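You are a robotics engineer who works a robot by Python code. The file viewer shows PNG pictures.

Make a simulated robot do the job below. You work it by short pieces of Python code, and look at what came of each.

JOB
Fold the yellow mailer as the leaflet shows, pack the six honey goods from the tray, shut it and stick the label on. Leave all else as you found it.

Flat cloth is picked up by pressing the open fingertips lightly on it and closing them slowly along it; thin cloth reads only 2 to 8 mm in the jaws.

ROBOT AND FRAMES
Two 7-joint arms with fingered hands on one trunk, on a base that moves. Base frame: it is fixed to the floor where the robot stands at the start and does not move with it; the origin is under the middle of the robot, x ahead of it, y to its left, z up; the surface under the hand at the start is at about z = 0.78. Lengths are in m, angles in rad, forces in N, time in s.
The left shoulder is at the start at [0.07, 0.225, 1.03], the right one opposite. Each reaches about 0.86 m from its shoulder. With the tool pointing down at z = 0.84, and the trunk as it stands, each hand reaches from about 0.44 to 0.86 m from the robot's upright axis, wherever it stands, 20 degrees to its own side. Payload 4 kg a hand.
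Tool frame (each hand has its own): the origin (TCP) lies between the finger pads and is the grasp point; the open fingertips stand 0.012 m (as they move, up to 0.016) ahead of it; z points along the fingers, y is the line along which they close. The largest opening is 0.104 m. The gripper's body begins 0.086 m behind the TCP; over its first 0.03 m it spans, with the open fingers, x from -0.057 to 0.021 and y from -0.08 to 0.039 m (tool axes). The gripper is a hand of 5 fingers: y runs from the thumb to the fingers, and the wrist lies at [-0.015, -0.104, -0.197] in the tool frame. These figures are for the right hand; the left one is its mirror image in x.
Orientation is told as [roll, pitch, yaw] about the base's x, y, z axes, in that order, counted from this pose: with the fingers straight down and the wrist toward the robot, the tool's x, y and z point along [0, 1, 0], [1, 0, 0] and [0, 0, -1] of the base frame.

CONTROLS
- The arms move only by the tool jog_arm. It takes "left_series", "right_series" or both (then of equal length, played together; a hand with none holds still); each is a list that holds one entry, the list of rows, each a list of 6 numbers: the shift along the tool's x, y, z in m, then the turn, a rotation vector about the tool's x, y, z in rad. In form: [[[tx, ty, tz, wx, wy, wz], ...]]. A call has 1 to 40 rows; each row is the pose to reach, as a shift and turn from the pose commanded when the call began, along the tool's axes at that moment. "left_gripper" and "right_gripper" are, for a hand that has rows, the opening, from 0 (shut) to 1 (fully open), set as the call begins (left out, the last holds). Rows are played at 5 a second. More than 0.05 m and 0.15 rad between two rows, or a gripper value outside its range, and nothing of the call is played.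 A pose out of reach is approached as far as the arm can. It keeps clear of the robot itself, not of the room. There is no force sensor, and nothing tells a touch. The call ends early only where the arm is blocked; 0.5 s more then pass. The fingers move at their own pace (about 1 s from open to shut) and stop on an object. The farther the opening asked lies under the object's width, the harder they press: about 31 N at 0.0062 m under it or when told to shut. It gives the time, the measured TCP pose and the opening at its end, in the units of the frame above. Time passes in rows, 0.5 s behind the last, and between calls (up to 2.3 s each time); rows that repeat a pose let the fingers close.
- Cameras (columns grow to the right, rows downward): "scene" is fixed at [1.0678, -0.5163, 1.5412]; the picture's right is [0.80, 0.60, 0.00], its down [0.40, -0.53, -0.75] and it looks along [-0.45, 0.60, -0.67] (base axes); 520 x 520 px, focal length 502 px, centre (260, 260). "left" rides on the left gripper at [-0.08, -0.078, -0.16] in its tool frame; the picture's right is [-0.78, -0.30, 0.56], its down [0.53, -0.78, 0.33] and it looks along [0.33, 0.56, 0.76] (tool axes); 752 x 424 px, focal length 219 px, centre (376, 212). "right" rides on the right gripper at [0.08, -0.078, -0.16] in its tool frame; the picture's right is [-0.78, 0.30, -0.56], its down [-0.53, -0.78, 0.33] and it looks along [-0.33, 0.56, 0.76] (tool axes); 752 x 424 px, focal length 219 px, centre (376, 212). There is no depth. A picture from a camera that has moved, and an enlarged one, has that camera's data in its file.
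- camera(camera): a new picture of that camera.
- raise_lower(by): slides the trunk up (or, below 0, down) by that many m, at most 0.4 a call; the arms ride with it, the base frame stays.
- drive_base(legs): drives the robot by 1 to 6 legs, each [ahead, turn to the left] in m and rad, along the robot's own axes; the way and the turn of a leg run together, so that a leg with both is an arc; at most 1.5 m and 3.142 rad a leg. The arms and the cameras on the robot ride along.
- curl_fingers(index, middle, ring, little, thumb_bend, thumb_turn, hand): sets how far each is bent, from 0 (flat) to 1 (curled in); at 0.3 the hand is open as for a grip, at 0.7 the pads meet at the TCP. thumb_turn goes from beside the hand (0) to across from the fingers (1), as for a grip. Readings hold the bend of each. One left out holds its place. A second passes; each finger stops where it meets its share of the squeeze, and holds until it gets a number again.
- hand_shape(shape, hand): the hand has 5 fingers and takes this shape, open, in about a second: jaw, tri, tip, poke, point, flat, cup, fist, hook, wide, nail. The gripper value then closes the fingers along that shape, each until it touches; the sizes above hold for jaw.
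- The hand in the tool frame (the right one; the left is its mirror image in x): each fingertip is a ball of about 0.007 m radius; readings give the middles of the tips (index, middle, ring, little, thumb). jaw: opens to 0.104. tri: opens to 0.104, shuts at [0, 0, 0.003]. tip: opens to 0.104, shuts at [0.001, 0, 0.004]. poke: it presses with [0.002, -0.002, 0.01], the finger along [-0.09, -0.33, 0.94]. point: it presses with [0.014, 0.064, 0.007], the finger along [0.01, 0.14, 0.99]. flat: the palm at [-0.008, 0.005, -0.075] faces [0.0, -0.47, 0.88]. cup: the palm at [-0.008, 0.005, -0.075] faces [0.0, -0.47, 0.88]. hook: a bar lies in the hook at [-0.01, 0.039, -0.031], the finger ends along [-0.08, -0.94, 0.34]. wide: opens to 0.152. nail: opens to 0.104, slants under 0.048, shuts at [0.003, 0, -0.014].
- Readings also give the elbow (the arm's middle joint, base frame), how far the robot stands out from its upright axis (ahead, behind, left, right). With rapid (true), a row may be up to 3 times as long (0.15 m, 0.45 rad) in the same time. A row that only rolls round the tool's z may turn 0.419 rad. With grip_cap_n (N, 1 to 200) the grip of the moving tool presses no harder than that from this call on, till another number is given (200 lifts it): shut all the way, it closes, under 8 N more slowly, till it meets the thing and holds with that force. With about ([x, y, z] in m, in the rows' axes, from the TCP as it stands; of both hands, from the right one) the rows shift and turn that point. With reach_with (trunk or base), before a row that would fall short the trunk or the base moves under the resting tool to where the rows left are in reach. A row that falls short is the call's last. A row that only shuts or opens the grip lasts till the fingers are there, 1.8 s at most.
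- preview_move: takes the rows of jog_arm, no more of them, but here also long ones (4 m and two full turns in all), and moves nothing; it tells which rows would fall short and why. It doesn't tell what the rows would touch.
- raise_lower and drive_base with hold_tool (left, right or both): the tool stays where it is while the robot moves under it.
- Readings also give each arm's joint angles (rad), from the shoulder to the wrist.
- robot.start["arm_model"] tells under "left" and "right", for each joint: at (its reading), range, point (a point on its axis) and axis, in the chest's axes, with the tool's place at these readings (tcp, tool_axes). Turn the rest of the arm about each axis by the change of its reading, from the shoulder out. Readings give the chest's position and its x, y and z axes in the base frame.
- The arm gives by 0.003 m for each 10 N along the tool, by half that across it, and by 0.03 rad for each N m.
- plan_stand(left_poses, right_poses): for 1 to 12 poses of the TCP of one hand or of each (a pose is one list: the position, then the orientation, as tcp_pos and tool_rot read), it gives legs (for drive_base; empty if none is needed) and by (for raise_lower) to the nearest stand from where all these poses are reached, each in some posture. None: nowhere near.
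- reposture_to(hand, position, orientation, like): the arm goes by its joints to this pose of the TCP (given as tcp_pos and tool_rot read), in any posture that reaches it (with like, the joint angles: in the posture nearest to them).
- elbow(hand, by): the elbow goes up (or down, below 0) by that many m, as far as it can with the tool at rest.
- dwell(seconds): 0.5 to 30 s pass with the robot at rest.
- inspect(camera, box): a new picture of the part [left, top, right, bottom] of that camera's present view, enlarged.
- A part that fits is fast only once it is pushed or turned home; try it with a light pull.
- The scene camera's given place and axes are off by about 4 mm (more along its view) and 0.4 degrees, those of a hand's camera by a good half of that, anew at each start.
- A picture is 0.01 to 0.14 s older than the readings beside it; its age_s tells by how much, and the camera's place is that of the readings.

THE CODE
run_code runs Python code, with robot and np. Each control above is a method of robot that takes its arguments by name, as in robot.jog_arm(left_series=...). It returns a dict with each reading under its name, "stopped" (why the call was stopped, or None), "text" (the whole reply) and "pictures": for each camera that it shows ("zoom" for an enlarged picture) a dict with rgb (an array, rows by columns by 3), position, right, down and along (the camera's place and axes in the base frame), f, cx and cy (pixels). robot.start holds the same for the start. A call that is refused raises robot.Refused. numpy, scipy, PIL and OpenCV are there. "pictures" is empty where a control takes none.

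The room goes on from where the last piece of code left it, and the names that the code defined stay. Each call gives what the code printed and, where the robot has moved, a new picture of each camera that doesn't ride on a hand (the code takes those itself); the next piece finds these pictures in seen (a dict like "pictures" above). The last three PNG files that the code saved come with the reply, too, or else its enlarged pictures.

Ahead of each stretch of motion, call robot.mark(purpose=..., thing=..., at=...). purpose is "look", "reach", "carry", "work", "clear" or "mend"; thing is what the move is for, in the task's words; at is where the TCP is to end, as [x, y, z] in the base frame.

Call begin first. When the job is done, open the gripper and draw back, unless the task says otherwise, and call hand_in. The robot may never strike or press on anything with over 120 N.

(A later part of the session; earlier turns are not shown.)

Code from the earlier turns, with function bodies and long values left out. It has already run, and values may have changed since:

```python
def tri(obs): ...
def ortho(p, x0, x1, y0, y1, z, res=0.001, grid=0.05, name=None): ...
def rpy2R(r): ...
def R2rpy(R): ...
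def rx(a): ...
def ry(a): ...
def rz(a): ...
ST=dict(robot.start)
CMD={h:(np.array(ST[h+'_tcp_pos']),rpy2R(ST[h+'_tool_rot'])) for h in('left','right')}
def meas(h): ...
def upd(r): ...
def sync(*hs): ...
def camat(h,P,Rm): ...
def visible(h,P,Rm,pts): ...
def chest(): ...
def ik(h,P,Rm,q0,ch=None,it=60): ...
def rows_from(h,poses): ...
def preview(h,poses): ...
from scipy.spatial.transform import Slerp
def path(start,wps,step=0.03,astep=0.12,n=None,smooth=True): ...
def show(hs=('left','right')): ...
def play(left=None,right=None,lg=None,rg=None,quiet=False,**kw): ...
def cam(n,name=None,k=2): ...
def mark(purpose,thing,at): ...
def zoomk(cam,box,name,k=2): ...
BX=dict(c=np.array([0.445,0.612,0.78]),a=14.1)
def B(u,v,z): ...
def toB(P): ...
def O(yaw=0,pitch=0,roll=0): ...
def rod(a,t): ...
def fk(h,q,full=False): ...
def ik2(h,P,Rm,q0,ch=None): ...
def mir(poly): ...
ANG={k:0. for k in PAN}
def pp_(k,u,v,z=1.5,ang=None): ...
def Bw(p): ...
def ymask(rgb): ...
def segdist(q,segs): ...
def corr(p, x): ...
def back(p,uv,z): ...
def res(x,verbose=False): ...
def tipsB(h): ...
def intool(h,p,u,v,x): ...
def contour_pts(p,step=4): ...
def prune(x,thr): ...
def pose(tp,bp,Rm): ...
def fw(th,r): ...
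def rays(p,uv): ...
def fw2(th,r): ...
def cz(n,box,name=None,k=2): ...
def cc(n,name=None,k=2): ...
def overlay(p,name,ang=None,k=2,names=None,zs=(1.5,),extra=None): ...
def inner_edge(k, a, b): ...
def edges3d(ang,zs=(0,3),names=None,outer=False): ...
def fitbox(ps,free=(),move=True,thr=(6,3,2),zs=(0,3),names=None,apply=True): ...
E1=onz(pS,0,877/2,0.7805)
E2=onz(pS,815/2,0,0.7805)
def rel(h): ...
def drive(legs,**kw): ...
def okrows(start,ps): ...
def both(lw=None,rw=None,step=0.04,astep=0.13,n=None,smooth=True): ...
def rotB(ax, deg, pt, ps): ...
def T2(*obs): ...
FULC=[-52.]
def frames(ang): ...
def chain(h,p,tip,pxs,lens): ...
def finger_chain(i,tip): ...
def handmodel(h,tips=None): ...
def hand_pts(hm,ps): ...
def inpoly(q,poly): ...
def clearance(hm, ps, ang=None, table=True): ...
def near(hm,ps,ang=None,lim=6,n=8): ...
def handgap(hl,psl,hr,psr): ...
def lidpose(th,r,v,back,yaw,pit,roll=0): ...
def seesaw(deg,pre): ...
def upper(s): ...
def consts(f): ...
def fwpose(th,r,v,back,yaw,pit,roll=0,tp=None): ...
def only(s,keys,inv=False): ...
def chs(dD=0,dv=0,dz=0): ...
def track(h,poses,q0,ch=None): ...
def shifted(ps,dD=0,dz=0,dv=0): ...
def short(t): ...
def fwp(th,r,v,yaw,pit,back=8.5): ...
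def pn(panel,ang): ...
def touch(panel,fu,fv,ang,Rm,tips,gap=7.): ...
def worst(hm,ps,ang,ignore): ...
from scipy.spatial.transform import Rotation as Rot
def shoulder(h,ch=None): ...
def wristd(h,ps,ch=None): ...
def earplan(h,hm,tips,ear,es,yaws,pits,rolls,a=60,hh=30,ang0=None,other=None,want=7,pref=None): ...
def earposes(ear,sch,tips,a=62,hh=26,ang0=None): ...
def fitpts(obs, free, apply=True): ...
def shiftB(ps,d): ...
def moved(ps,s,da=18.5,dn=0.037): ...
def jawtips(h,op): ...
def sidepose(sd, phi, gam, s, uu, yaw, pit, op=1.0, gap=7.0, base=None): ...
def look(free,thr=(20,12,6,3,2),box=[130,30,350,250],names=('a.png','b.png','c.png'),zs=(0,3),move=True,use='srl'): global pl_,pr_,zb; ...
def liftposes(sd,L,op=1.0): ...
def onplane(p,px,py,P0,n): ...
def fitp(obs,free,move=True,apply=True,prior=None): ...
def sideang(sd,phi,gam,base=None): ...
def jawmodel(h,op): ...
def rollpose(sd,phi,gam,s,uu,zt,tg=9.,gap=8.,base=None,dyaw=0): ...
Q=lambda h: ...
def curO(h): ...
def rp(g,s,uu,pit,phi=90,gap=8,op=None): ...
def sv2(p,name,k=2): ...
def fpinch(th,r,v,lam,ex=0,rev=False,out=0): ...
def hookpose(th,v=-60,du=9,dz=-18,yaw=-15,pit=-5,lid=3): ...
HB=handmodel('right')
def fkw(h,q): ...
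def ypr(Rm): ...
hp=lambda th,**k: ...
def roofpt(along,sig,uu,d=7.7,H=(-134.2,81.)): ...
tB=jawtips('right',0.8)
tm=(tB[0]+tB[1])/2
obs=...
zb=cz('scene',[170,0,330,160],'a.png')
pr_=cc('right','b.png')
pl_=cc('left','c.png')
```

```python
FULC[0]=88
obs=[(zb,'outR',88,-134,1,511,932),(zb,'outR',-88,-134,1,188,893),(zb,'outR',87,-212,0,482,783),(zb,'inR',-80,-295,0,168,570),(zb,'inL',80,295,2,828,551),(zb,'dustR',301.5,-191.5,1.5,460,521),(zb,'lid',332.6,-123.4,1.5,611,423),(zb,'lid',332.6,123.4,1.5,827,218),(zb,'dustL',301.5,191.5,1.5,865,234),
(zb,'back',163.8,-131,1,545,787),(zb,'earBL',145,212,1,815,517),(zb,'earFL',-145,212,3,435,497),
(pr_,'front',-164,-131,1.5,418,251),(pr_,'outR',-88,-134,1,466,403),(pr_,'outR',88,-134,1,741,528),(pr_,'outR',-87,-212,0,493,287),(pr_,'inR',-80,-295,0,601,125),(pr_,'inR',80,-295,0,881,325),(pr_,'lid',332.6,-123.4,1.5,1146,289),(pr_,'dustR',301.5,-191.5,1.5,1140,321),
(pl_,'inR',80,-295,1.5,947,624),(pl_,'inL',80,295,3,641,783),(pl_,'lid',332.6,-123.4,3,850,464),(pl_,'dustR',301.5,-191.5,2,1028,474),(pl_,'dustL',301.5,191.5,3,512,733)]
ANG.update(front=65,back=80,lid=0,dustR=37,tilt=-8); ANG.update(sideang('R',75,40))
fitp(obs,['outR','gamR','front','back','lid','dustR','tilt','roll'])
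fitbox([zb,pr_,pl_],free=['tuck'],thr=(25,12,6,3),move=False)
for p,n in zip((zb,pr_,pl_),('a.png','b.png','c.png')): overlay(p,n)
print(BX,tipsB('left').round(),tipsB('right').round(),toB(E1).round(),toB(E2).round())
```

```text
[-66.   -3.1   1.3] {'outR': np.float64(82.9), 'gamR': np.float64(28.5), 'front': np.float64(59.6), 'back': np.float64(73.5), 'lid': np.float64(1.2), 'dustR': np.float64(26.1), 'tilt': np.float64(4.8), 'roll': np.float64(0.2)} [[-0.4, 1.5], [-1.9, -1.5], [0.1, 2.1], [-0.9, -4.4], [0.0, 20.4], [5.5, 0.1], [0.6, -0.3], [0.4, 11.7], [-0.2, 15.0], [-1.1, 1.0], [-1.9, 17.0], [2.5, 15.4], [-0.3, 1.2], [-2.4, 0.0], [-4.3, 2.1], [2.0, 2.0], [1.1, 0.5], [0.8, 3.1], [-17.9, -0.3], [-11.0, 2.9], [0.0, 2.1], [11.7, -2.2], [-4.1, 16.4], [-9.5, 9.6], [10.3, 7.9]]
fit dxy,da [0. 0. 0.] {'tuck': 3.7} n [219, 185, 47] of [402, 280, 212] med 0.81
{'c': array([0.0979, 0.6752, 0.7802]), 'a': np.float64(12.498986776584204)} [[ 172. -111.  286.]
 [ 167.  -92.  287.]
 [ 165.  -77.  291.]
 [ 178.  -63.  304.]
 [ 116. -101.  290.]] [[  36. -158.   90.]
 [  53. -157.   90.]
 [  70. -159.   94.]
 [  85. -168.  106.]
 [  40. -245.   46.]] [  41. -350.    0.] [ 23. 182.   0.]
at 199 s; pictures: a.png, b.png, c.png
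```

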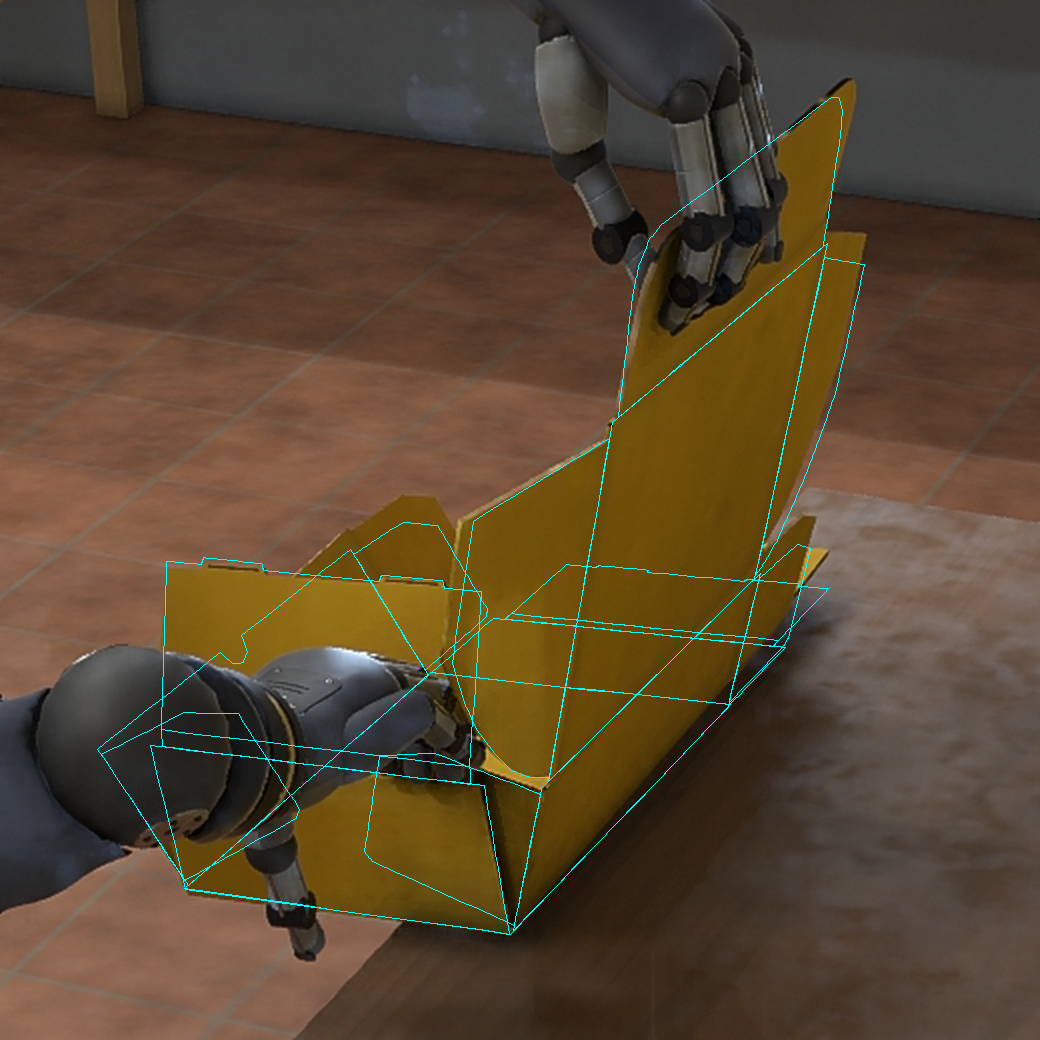

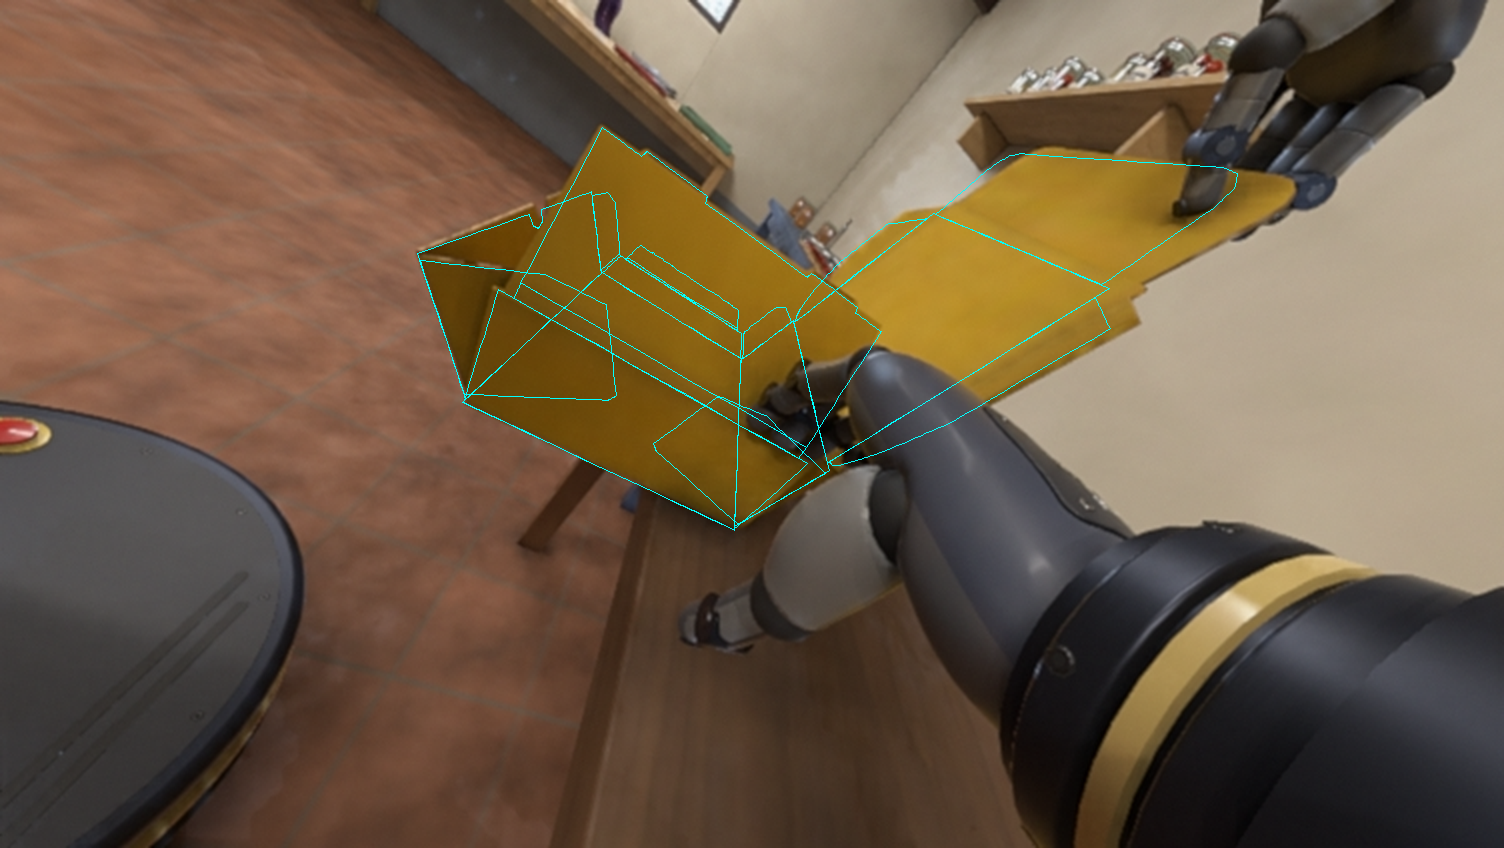

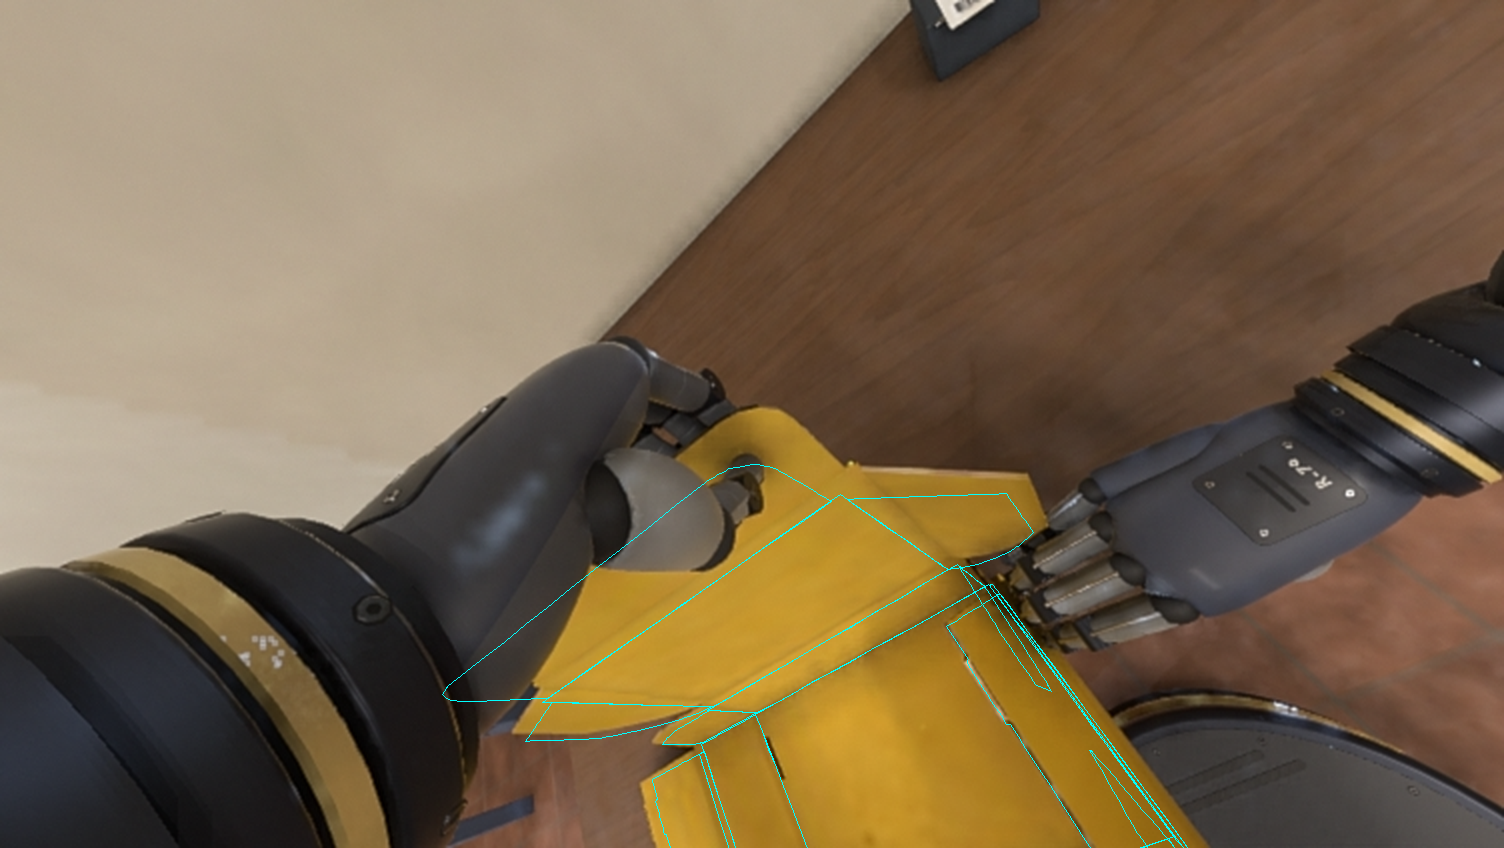

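```python
FULC[0]=35
for r0 in (-4,4):
    ANG.update(roll=r0,tilt=3)
    fitp(obs,['outR','gamR','front','back','lid','dustR','tilt','roll'],apply=(r0==-4))
fitbox([zb,pr_,pl_],free=['tuck'],thr=(25,12,6,3),move=False)
for p,n in zip((zb,pr_,pl_),('a.png','b.png','c.png')): overlay(p,n)
print(BX,tipsB('left').round(),tipsB('right').round(),toB(E1).round(),toB(E2).round())
print([pp_('base',a,b,0).round() for a,b in ((88,-134),(88,134),(-88,-134),(-88,134))])
```

```text
[ 3.4 -2.3 -0.2] {'outR': np.float64(84.4), 'gamR': np.float64(33.4), 'front': np.float64(61.1), 'back': np.float64(71.3), 'lid': np.float64(1.6), 'dustR': np.float64(31.5), 'tilt': np.float64(6.0), 'roll': np.float64(-2.3)} [[-0.1, -0.7], [-1.3, -0.9], [-1.7, 0.2], [-0.8, -3.7], [1.5, -0.6], [0.7, 0.3], [-0.2, 0.9], [0.8, 0.8], [0.7, 0.7], [-0.9, 0.2], [-0.5, 0.5], [1.8, 1.4], [-0.5, 2.9], [-1.1, 1.9], [0.1, 3.0], [1.0, 3.0], [0.4, 1.2], [1.7, 1.0], [-0.7, 3.7], [-0.8, 3.6], [-0.1, 3.0], [-3.5, 1.6], [2.9, 3.3], [-0.5, 3.7], [-0.2, 1.6]]
[ 0. -0.  0.] {'outR': np.float64(84.4), 'gamR': np.float64(33.4), 'front': np.float64(61.1), 'back': np.float64(71.3), 'lid': np.float64(1.6), 'dustR': np.float64(31.5), 'tilt': np.float64(6.0), 'roll': np.float64(-2.3)} [[-0.1, -0.7], [-1.3, -0.9], [-1.7, 0.2], [-0.8, -3.7], [1.5, -0.6], [0.7, 0.3], [-0.2, 0.9], [0.8, 0.8], [0.7, 0.7], [-0.9, 0.2], [-0.5, 0.5], [1.8, 1.4], [-0.5, 2.9], [-1.1, 1.9], [0.1, 3.0], [1.0, 3.0], [0.4, 1.2], [1.7, 1.0], [-0.7, 3.7], [-0.8, 3.6], [-0.1, 3.0], [-3.5, 1.6], [2.9, 3.3], [-0.5, 3.7], [-0.2, 1.6]]
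fit dxy,da [0. 0. 0.] {'tuck': 13.7} n [113, 71, 43] of [402, 280, 212] med 0.97
{'c': array([0.1013, 0.6729, 0.7802]), 'a': np.float64(12.27037091405765)} [[ 170. -107.  286.]
 [ 165.  -88.  287.]
 [ 162.  -74.  291.]
 [ 175.  -59.  304.]
 [ 113.  -97.  290.]] [[  33. -155.   90.]
 [  51. -154.   90.]
 [  68. -156.   94.]
 [  83. -165.  106.]
 [  38. -242.   46.]] [  40. -346.    0.] [ 20. 185.   0.]
[array([  87., -133.,   21.]), array([ 88., 134.,   3.]), array([ -89., -133.,   12.]), array([-88., 134.,  -6.])]
at 199 s; pictures: a.png, b.png, c.png
```

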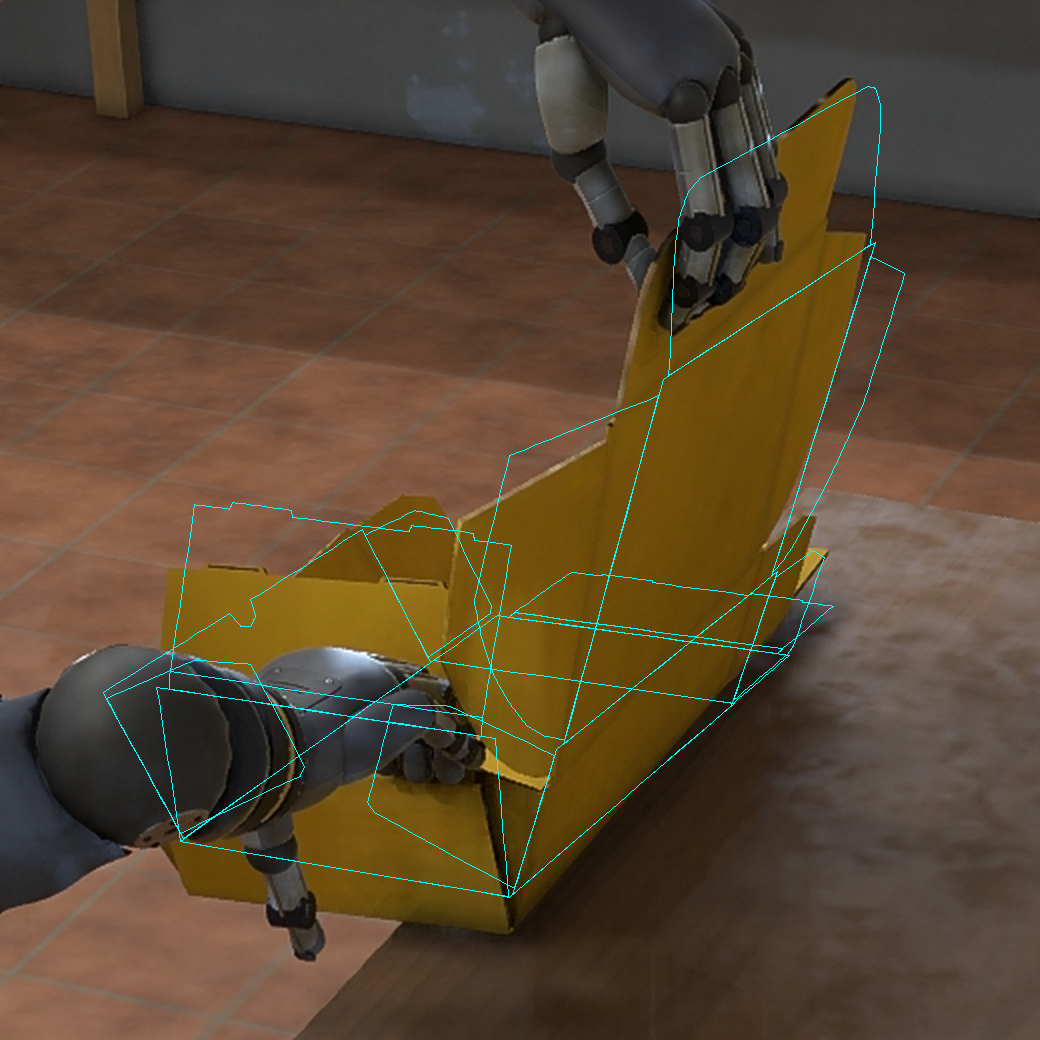

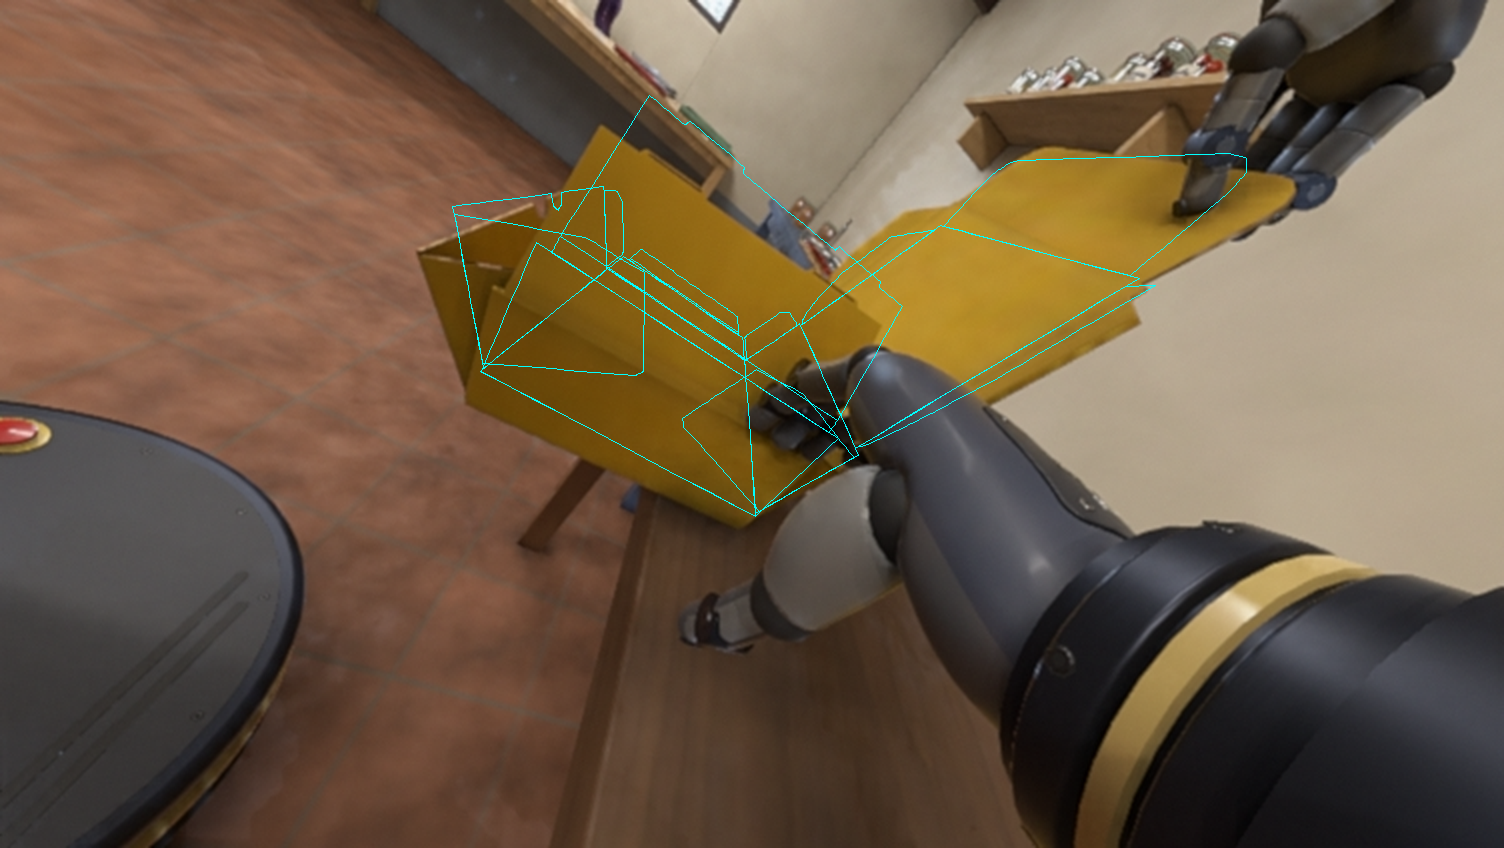

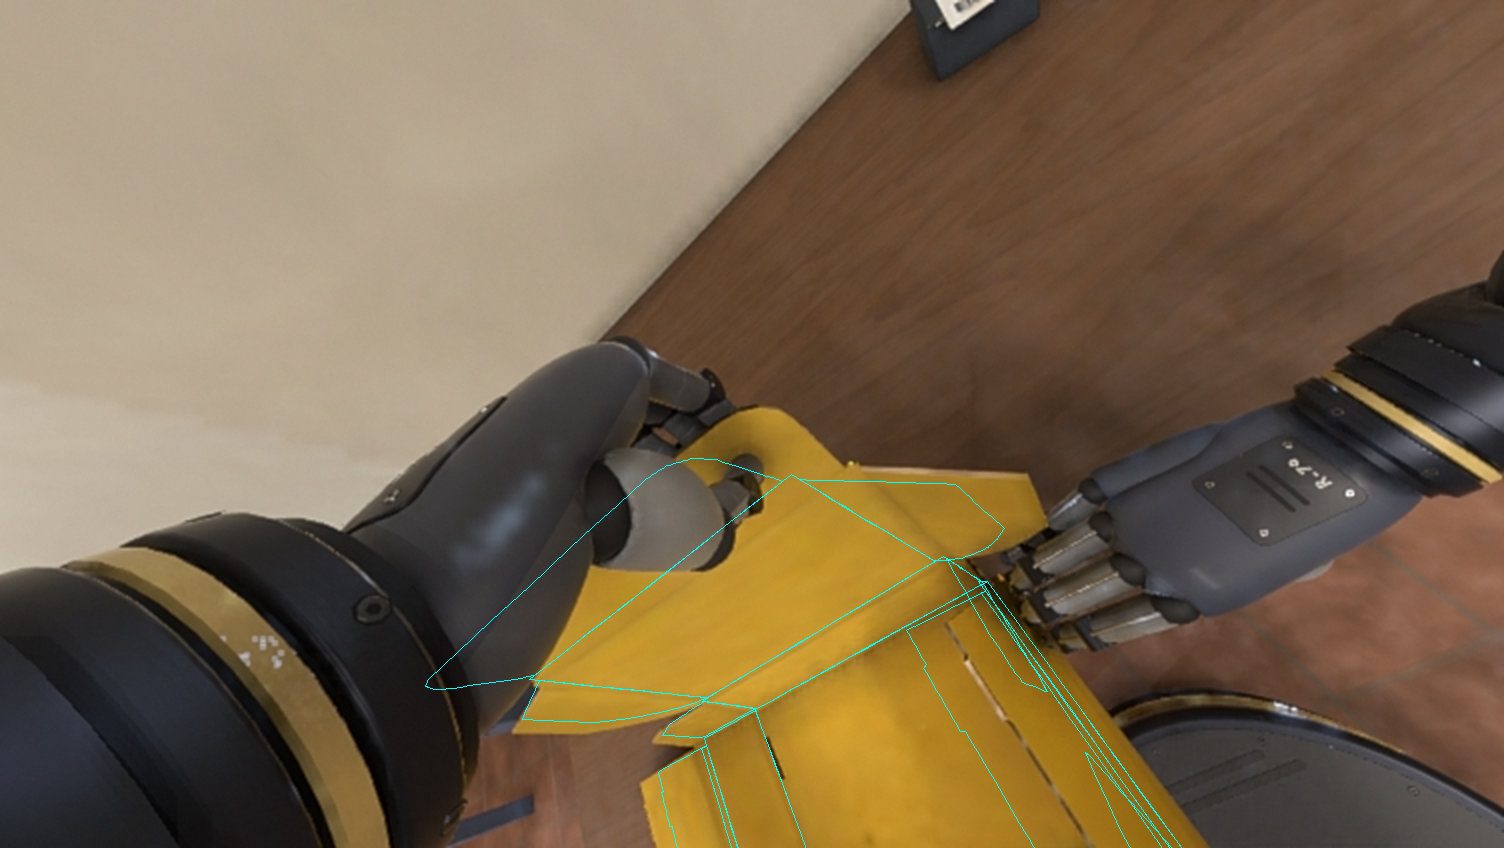

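```python
ANG.update(roll=-2.3,tilt=6.0,tuck=0)
fitp(obs,['outR','gamR','front','back','lid','dustR','tilt','roll'])
fitbox([zb,pr_,pl_],free=['tuck'],thr=(15,8,4),move=False)
BXold=dict(BX); D=np.array([0.121,-0.048,0])
A0=CMD['left']; A1=(A0[0]+D+np.array([0.014,0.003,-0.003]),rz(3)@A0[1])
BX['c']=BX['c']+D; BX['a']=12.5
anf=dict(sideang('R',80,20),tilt=0,roll=0,back=72,lid=2)
Bf=pose(tm,pp_('inR',-22,-(220.1+48),-8,anf),O(90,-52))
print(toB(Bf[0]+Bf[1]@tB.T/1000 if False else Bf[0]+tB@Bf[1].T/1000).round(),near(HB,Bf,anf,lim=15))
BX.update(BXold)
n=9; fs=(1-np.cos(np.linspace(0,np.pi,n+1)[1:]))/2*0.6+np.linspace(0,1,n+1)[1:]*0.4
sl=lambda a,b,f:(a[0]*(1-f)+b[0]*f,Slerp([0,1],Rot.from_matrix([a[1],b[1]]))(f).as_matrix())
Lr=[sl(A0,A1,min(f,1)) for f in fs]; Rr=[sl(CMD['right'],Bf,min(f,1)) for f in fs]
t1=preview('left',Lr);t2=preview('right',Rr);print(short(t1),short(t2),okrows(A0,Lr),okrows(CMD['right'],Rr),wristd('left',A1))
if t1.startswith('every') and t2.startswith('every'):
    mark('mend','yellow mailer',Lr[-1][0])
    play(left=Lr,right=Rr)
    BX['c']=BX['c']+D; ANG.update(anf)
    print(ST['left_bend'],ST['left_fingertips'])
```

```text
[ 0. -0.  0.] {'outR': np.float64(84.4), 'gamR': np.float64(33.4), 'front': np.float64(61.1), 'back': np.float64(71.3), 'lid': np.float64(1.6), 'dustR': np.float64(31.5), 'tilt': np.float64(6.0), 'roll': np.float64(-2.3)} [[-0.1, -0.7], [-1.3, -0.9], [-1.7, 0.2], [-0.8, -3.7], [1.5, -0.6], [0.7, 0.3], [-0.2, 0.9], [0.8, 0.8], [0.7, 0.7], [-0.9, 0.2], [-0.5, 0.5], [1.8, 1.4], [-0.5, 2.9], [-1.1, 1.9], [0.1, 3.0], [1.0, 3.0], [0.4, 1.2], [1.7, 1.0], [-0.7, 3.7], [-0.8, 3.6], [-0.1, 3.0], [-3.5, 1.6], [2.9, 3.3], [-0.5, 3.7], [-0.2, 1.6]]
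fit dxy,da [0. 0. 0.] {'tuck': -0.2} n [309, 240, 158] of [402, 280, 212] med 0.77
[[ -30. -148.  135.]
 [ -13. -147.  135.]
 [   4. -150.  138.]
 [  19. -165.  147.]
 [ -24. -209.   59.]] middleD-inR:1o indexD-inR:1o ringD-inR:3o middleM-inR:10o ringM-inR:14o
every row is in reach every row is in reach True True 550.3721236366774
left tcp [0.383  0.5604 1.0652] rpy [-0.3  1.4 10.3] err mm [ 1.5  1.8 -5. ] deg [-0.4  0.4  0.1] gap 0.0186 q [ 2.12  0.04 -2.03  1.2   1.7  -1.08  1.07]
right tcp [0.2355 0.4427 0.88  ] rpy [ -0.1 -51.9 102.6] err mm [-1.9 -0.8  0.9] deg [-0.1 -0.1  0. ] gap 0.0837 q [ 0.31  0.55 -0.22  1.6  -1.04  1.34  1.8 ]
[0.58, 0.59, 0.59, 0.49, 0.8, 1.0] [[-0.0054, 0.0229, 0.0035], [0.0109, 0.0217, 0.0031], [0.0278, 0.022, 0.0004], [0.0421, 0.0361, -0.012], [-0.0028, 0.013, -0.0049]]
at 202 s; pictures: scene
```

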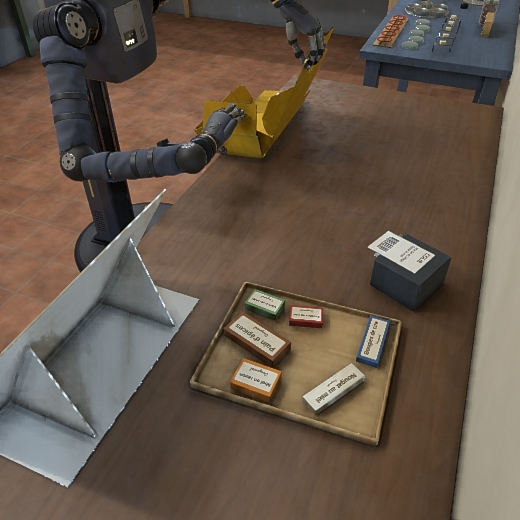

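```python
SB=[170,0,370,200]
zb=cz('scene',SB); pr_=cc('right'); pl_=cc('left')
for p,n in zip((zb,pr_,pl_),('a.png','b.png','c.png')): overlay(p,n)
```

```text
at 202 s; pictures: a.png, b.png, c.png
```

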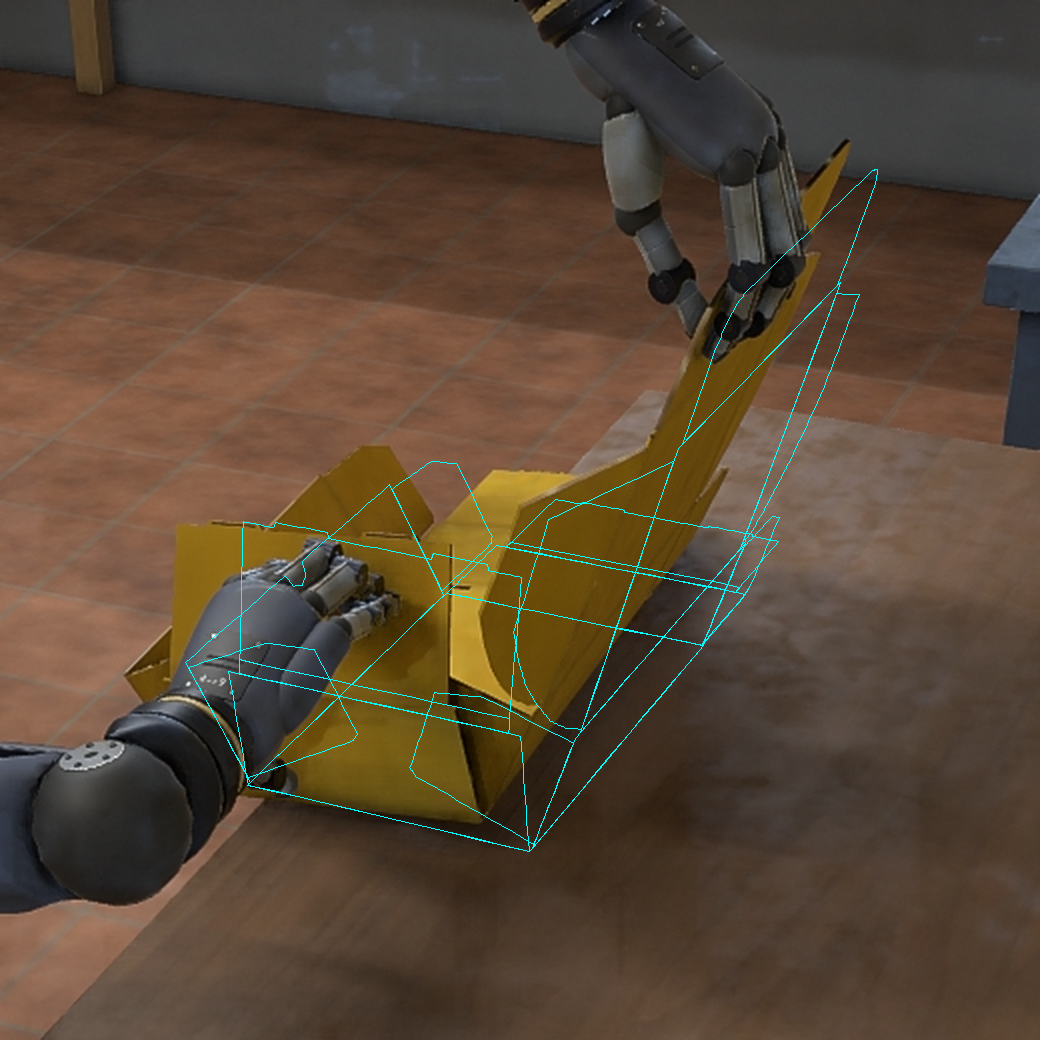

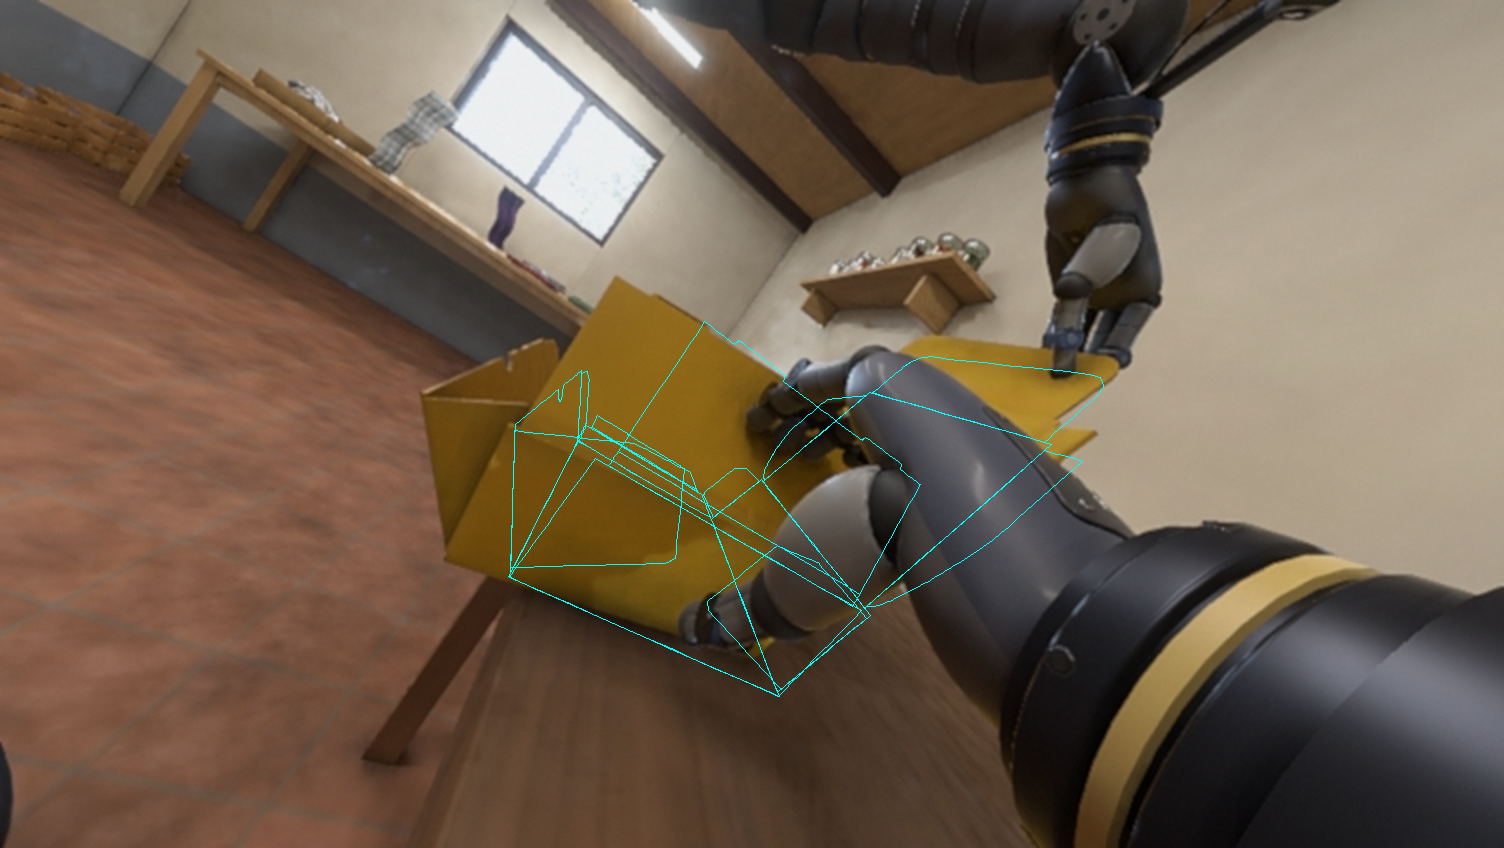

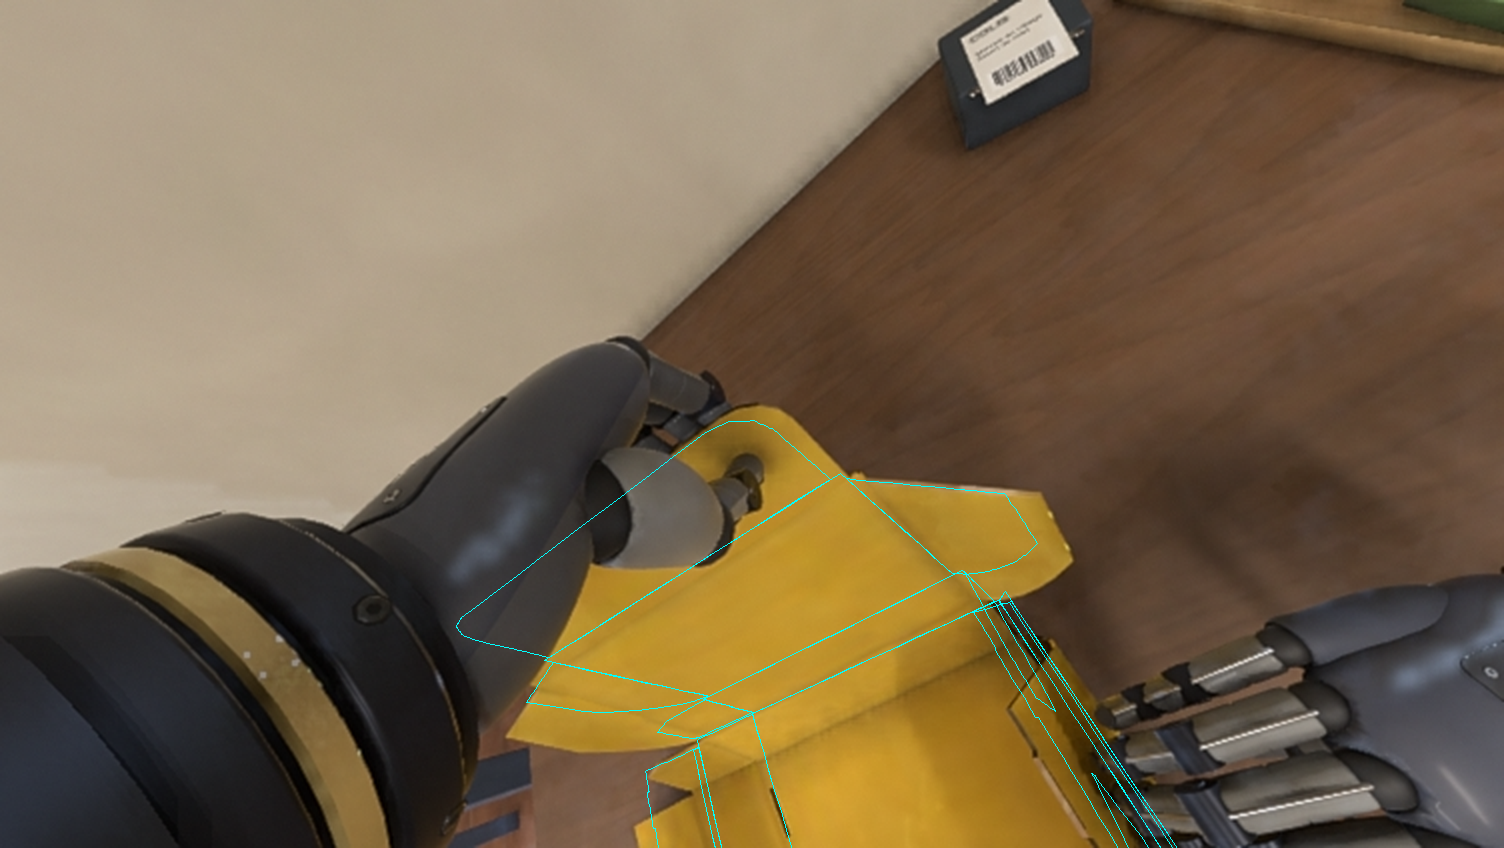

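```python
FULC[0]=-50
obs=[(zb,'outR',88,-134,1,480,822),(zb,'inR',-80,-295,0,176,524),(zb,'inR',80,-295,0,452,544),(zb,'inL',-80,295,2,491,471),(zb,'dustR',301.5,-191.5,1.5,520,511),(zb,'lid',332.6,-123.4,1.5,651,437),(zb,'dustL',301.5,191.5,1.5,818,254),
(zb,'back',163.8,-131,1,534,712),(zb,'earBL',145,212,1,726,469),(zb,'earFL',-145,212,3,388,446),(zb,'front',-164,-131,1.5,124,675),
(pr_,'front',-164,-131,1.5,422,392),(pr_,'outR',-88,-134,1,445,559),(pr_,'outR',-87,-212,0,511,424),(pr_,'inR',-80,-295,0,617,274),
(pl_,'inR',80,-295,1.5,1009,709),(pl_,'inL',80,295,3,636,826),(pl_,'lid',332.6,-123.4,3,858,474),(pl_,'dustR',301.5,-191.5,2,1042,493),(pl_,'dustL',301.5,191.5,3,508,736)]
ANG.update(roll=-2,tilt=3,back=62,front=55)
fitp(obs,['outR','gamR','front','back','lid','dustR','tilt','roll'])
fitbox([zb,pr_,pl_],free=['tuck'],thr=(15,8,4),move=False)
for p,n in zip((zb,pr_,pl_),('a.png','b.png','c.png')): overlay(p,n)
print(BX,tipsB('left').round(),tipsB('right').round(),toB(E1).round(),toB(E2).round())
print([pp_('base',a,b,0).round() for a,b in ((88,-134),(88,134),(-88,-134),(-88,134))])
Rr_,t_=frames(ANG)['tuck']; print('tips in tuck frame',((tipsB('left')-t_)@Rr_).round())
```

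```text
[-29.1 -12.8   1.6] {'outR': np.float64(80.1), 'gamR': np.float64(35.4), 'front': np.float64(61.3), 'back': np.float64(62.2), 'lid': np.float64(1.3), 'dustR': np.float64(30.8), 'tilt': np.float64(5.6), 'roll': np.float64(-2.5)} [[0.2, 0.7], [0.8, -2.0], [-1.3, -0.8], [2.9, 0.2], [1.5, -0.7], [0.8, 1.0], [1.3, 1.1], [-1.1, 2.0], [-0.1, 0.9], [2.1, 0.7], [-0.5, -1.3], [-0.6, 4.4], [-2.2, 4.6], [-0.2, 4.5], [1.4, 3.0], [0.8, 0.8], [-2.3, 4.3], [2.1, 1.1], [0.1, 0.3], [-0.3, 3.0]]
fit dxy,da [0. 0. 0.] {'tuck': 3.3} n [257, 137, 152] of [330, 287, 219] med 0.69
{'c': array([0.1932, 0.6121, 0.7802]), 'a': np.float64(13.911441566357011)} [[ 194. -103.  281.]
 [ 194.  -86.  281.]
 [ 196.  -70.  284.]
 [ 211.  -56.  296.]
 [ 185.  -99.  290.]] [[  -5. -141.  136.]
 [  12. -141.  136.]
 [  29. -145.  139.]
 [  43. -158.  146.]
 [   0. -202.   60.]] [ -45. -266.    0.] [-50. 265.   0.]
[array([  87., -134.,   13.]), array([ 86., 134.,  25.]), array([ -88., -134.,   -4.]), array([-89., 134.,   8.])]
tips in tuck frame [[373. -92.  -5.]
 [373. -75.  -5.]
 [375. -58.  -6.]
 [390. -45. -17.]
 [378. -88.   6.]]
at 202 s; pictures: a.png, b.png, c.png
```

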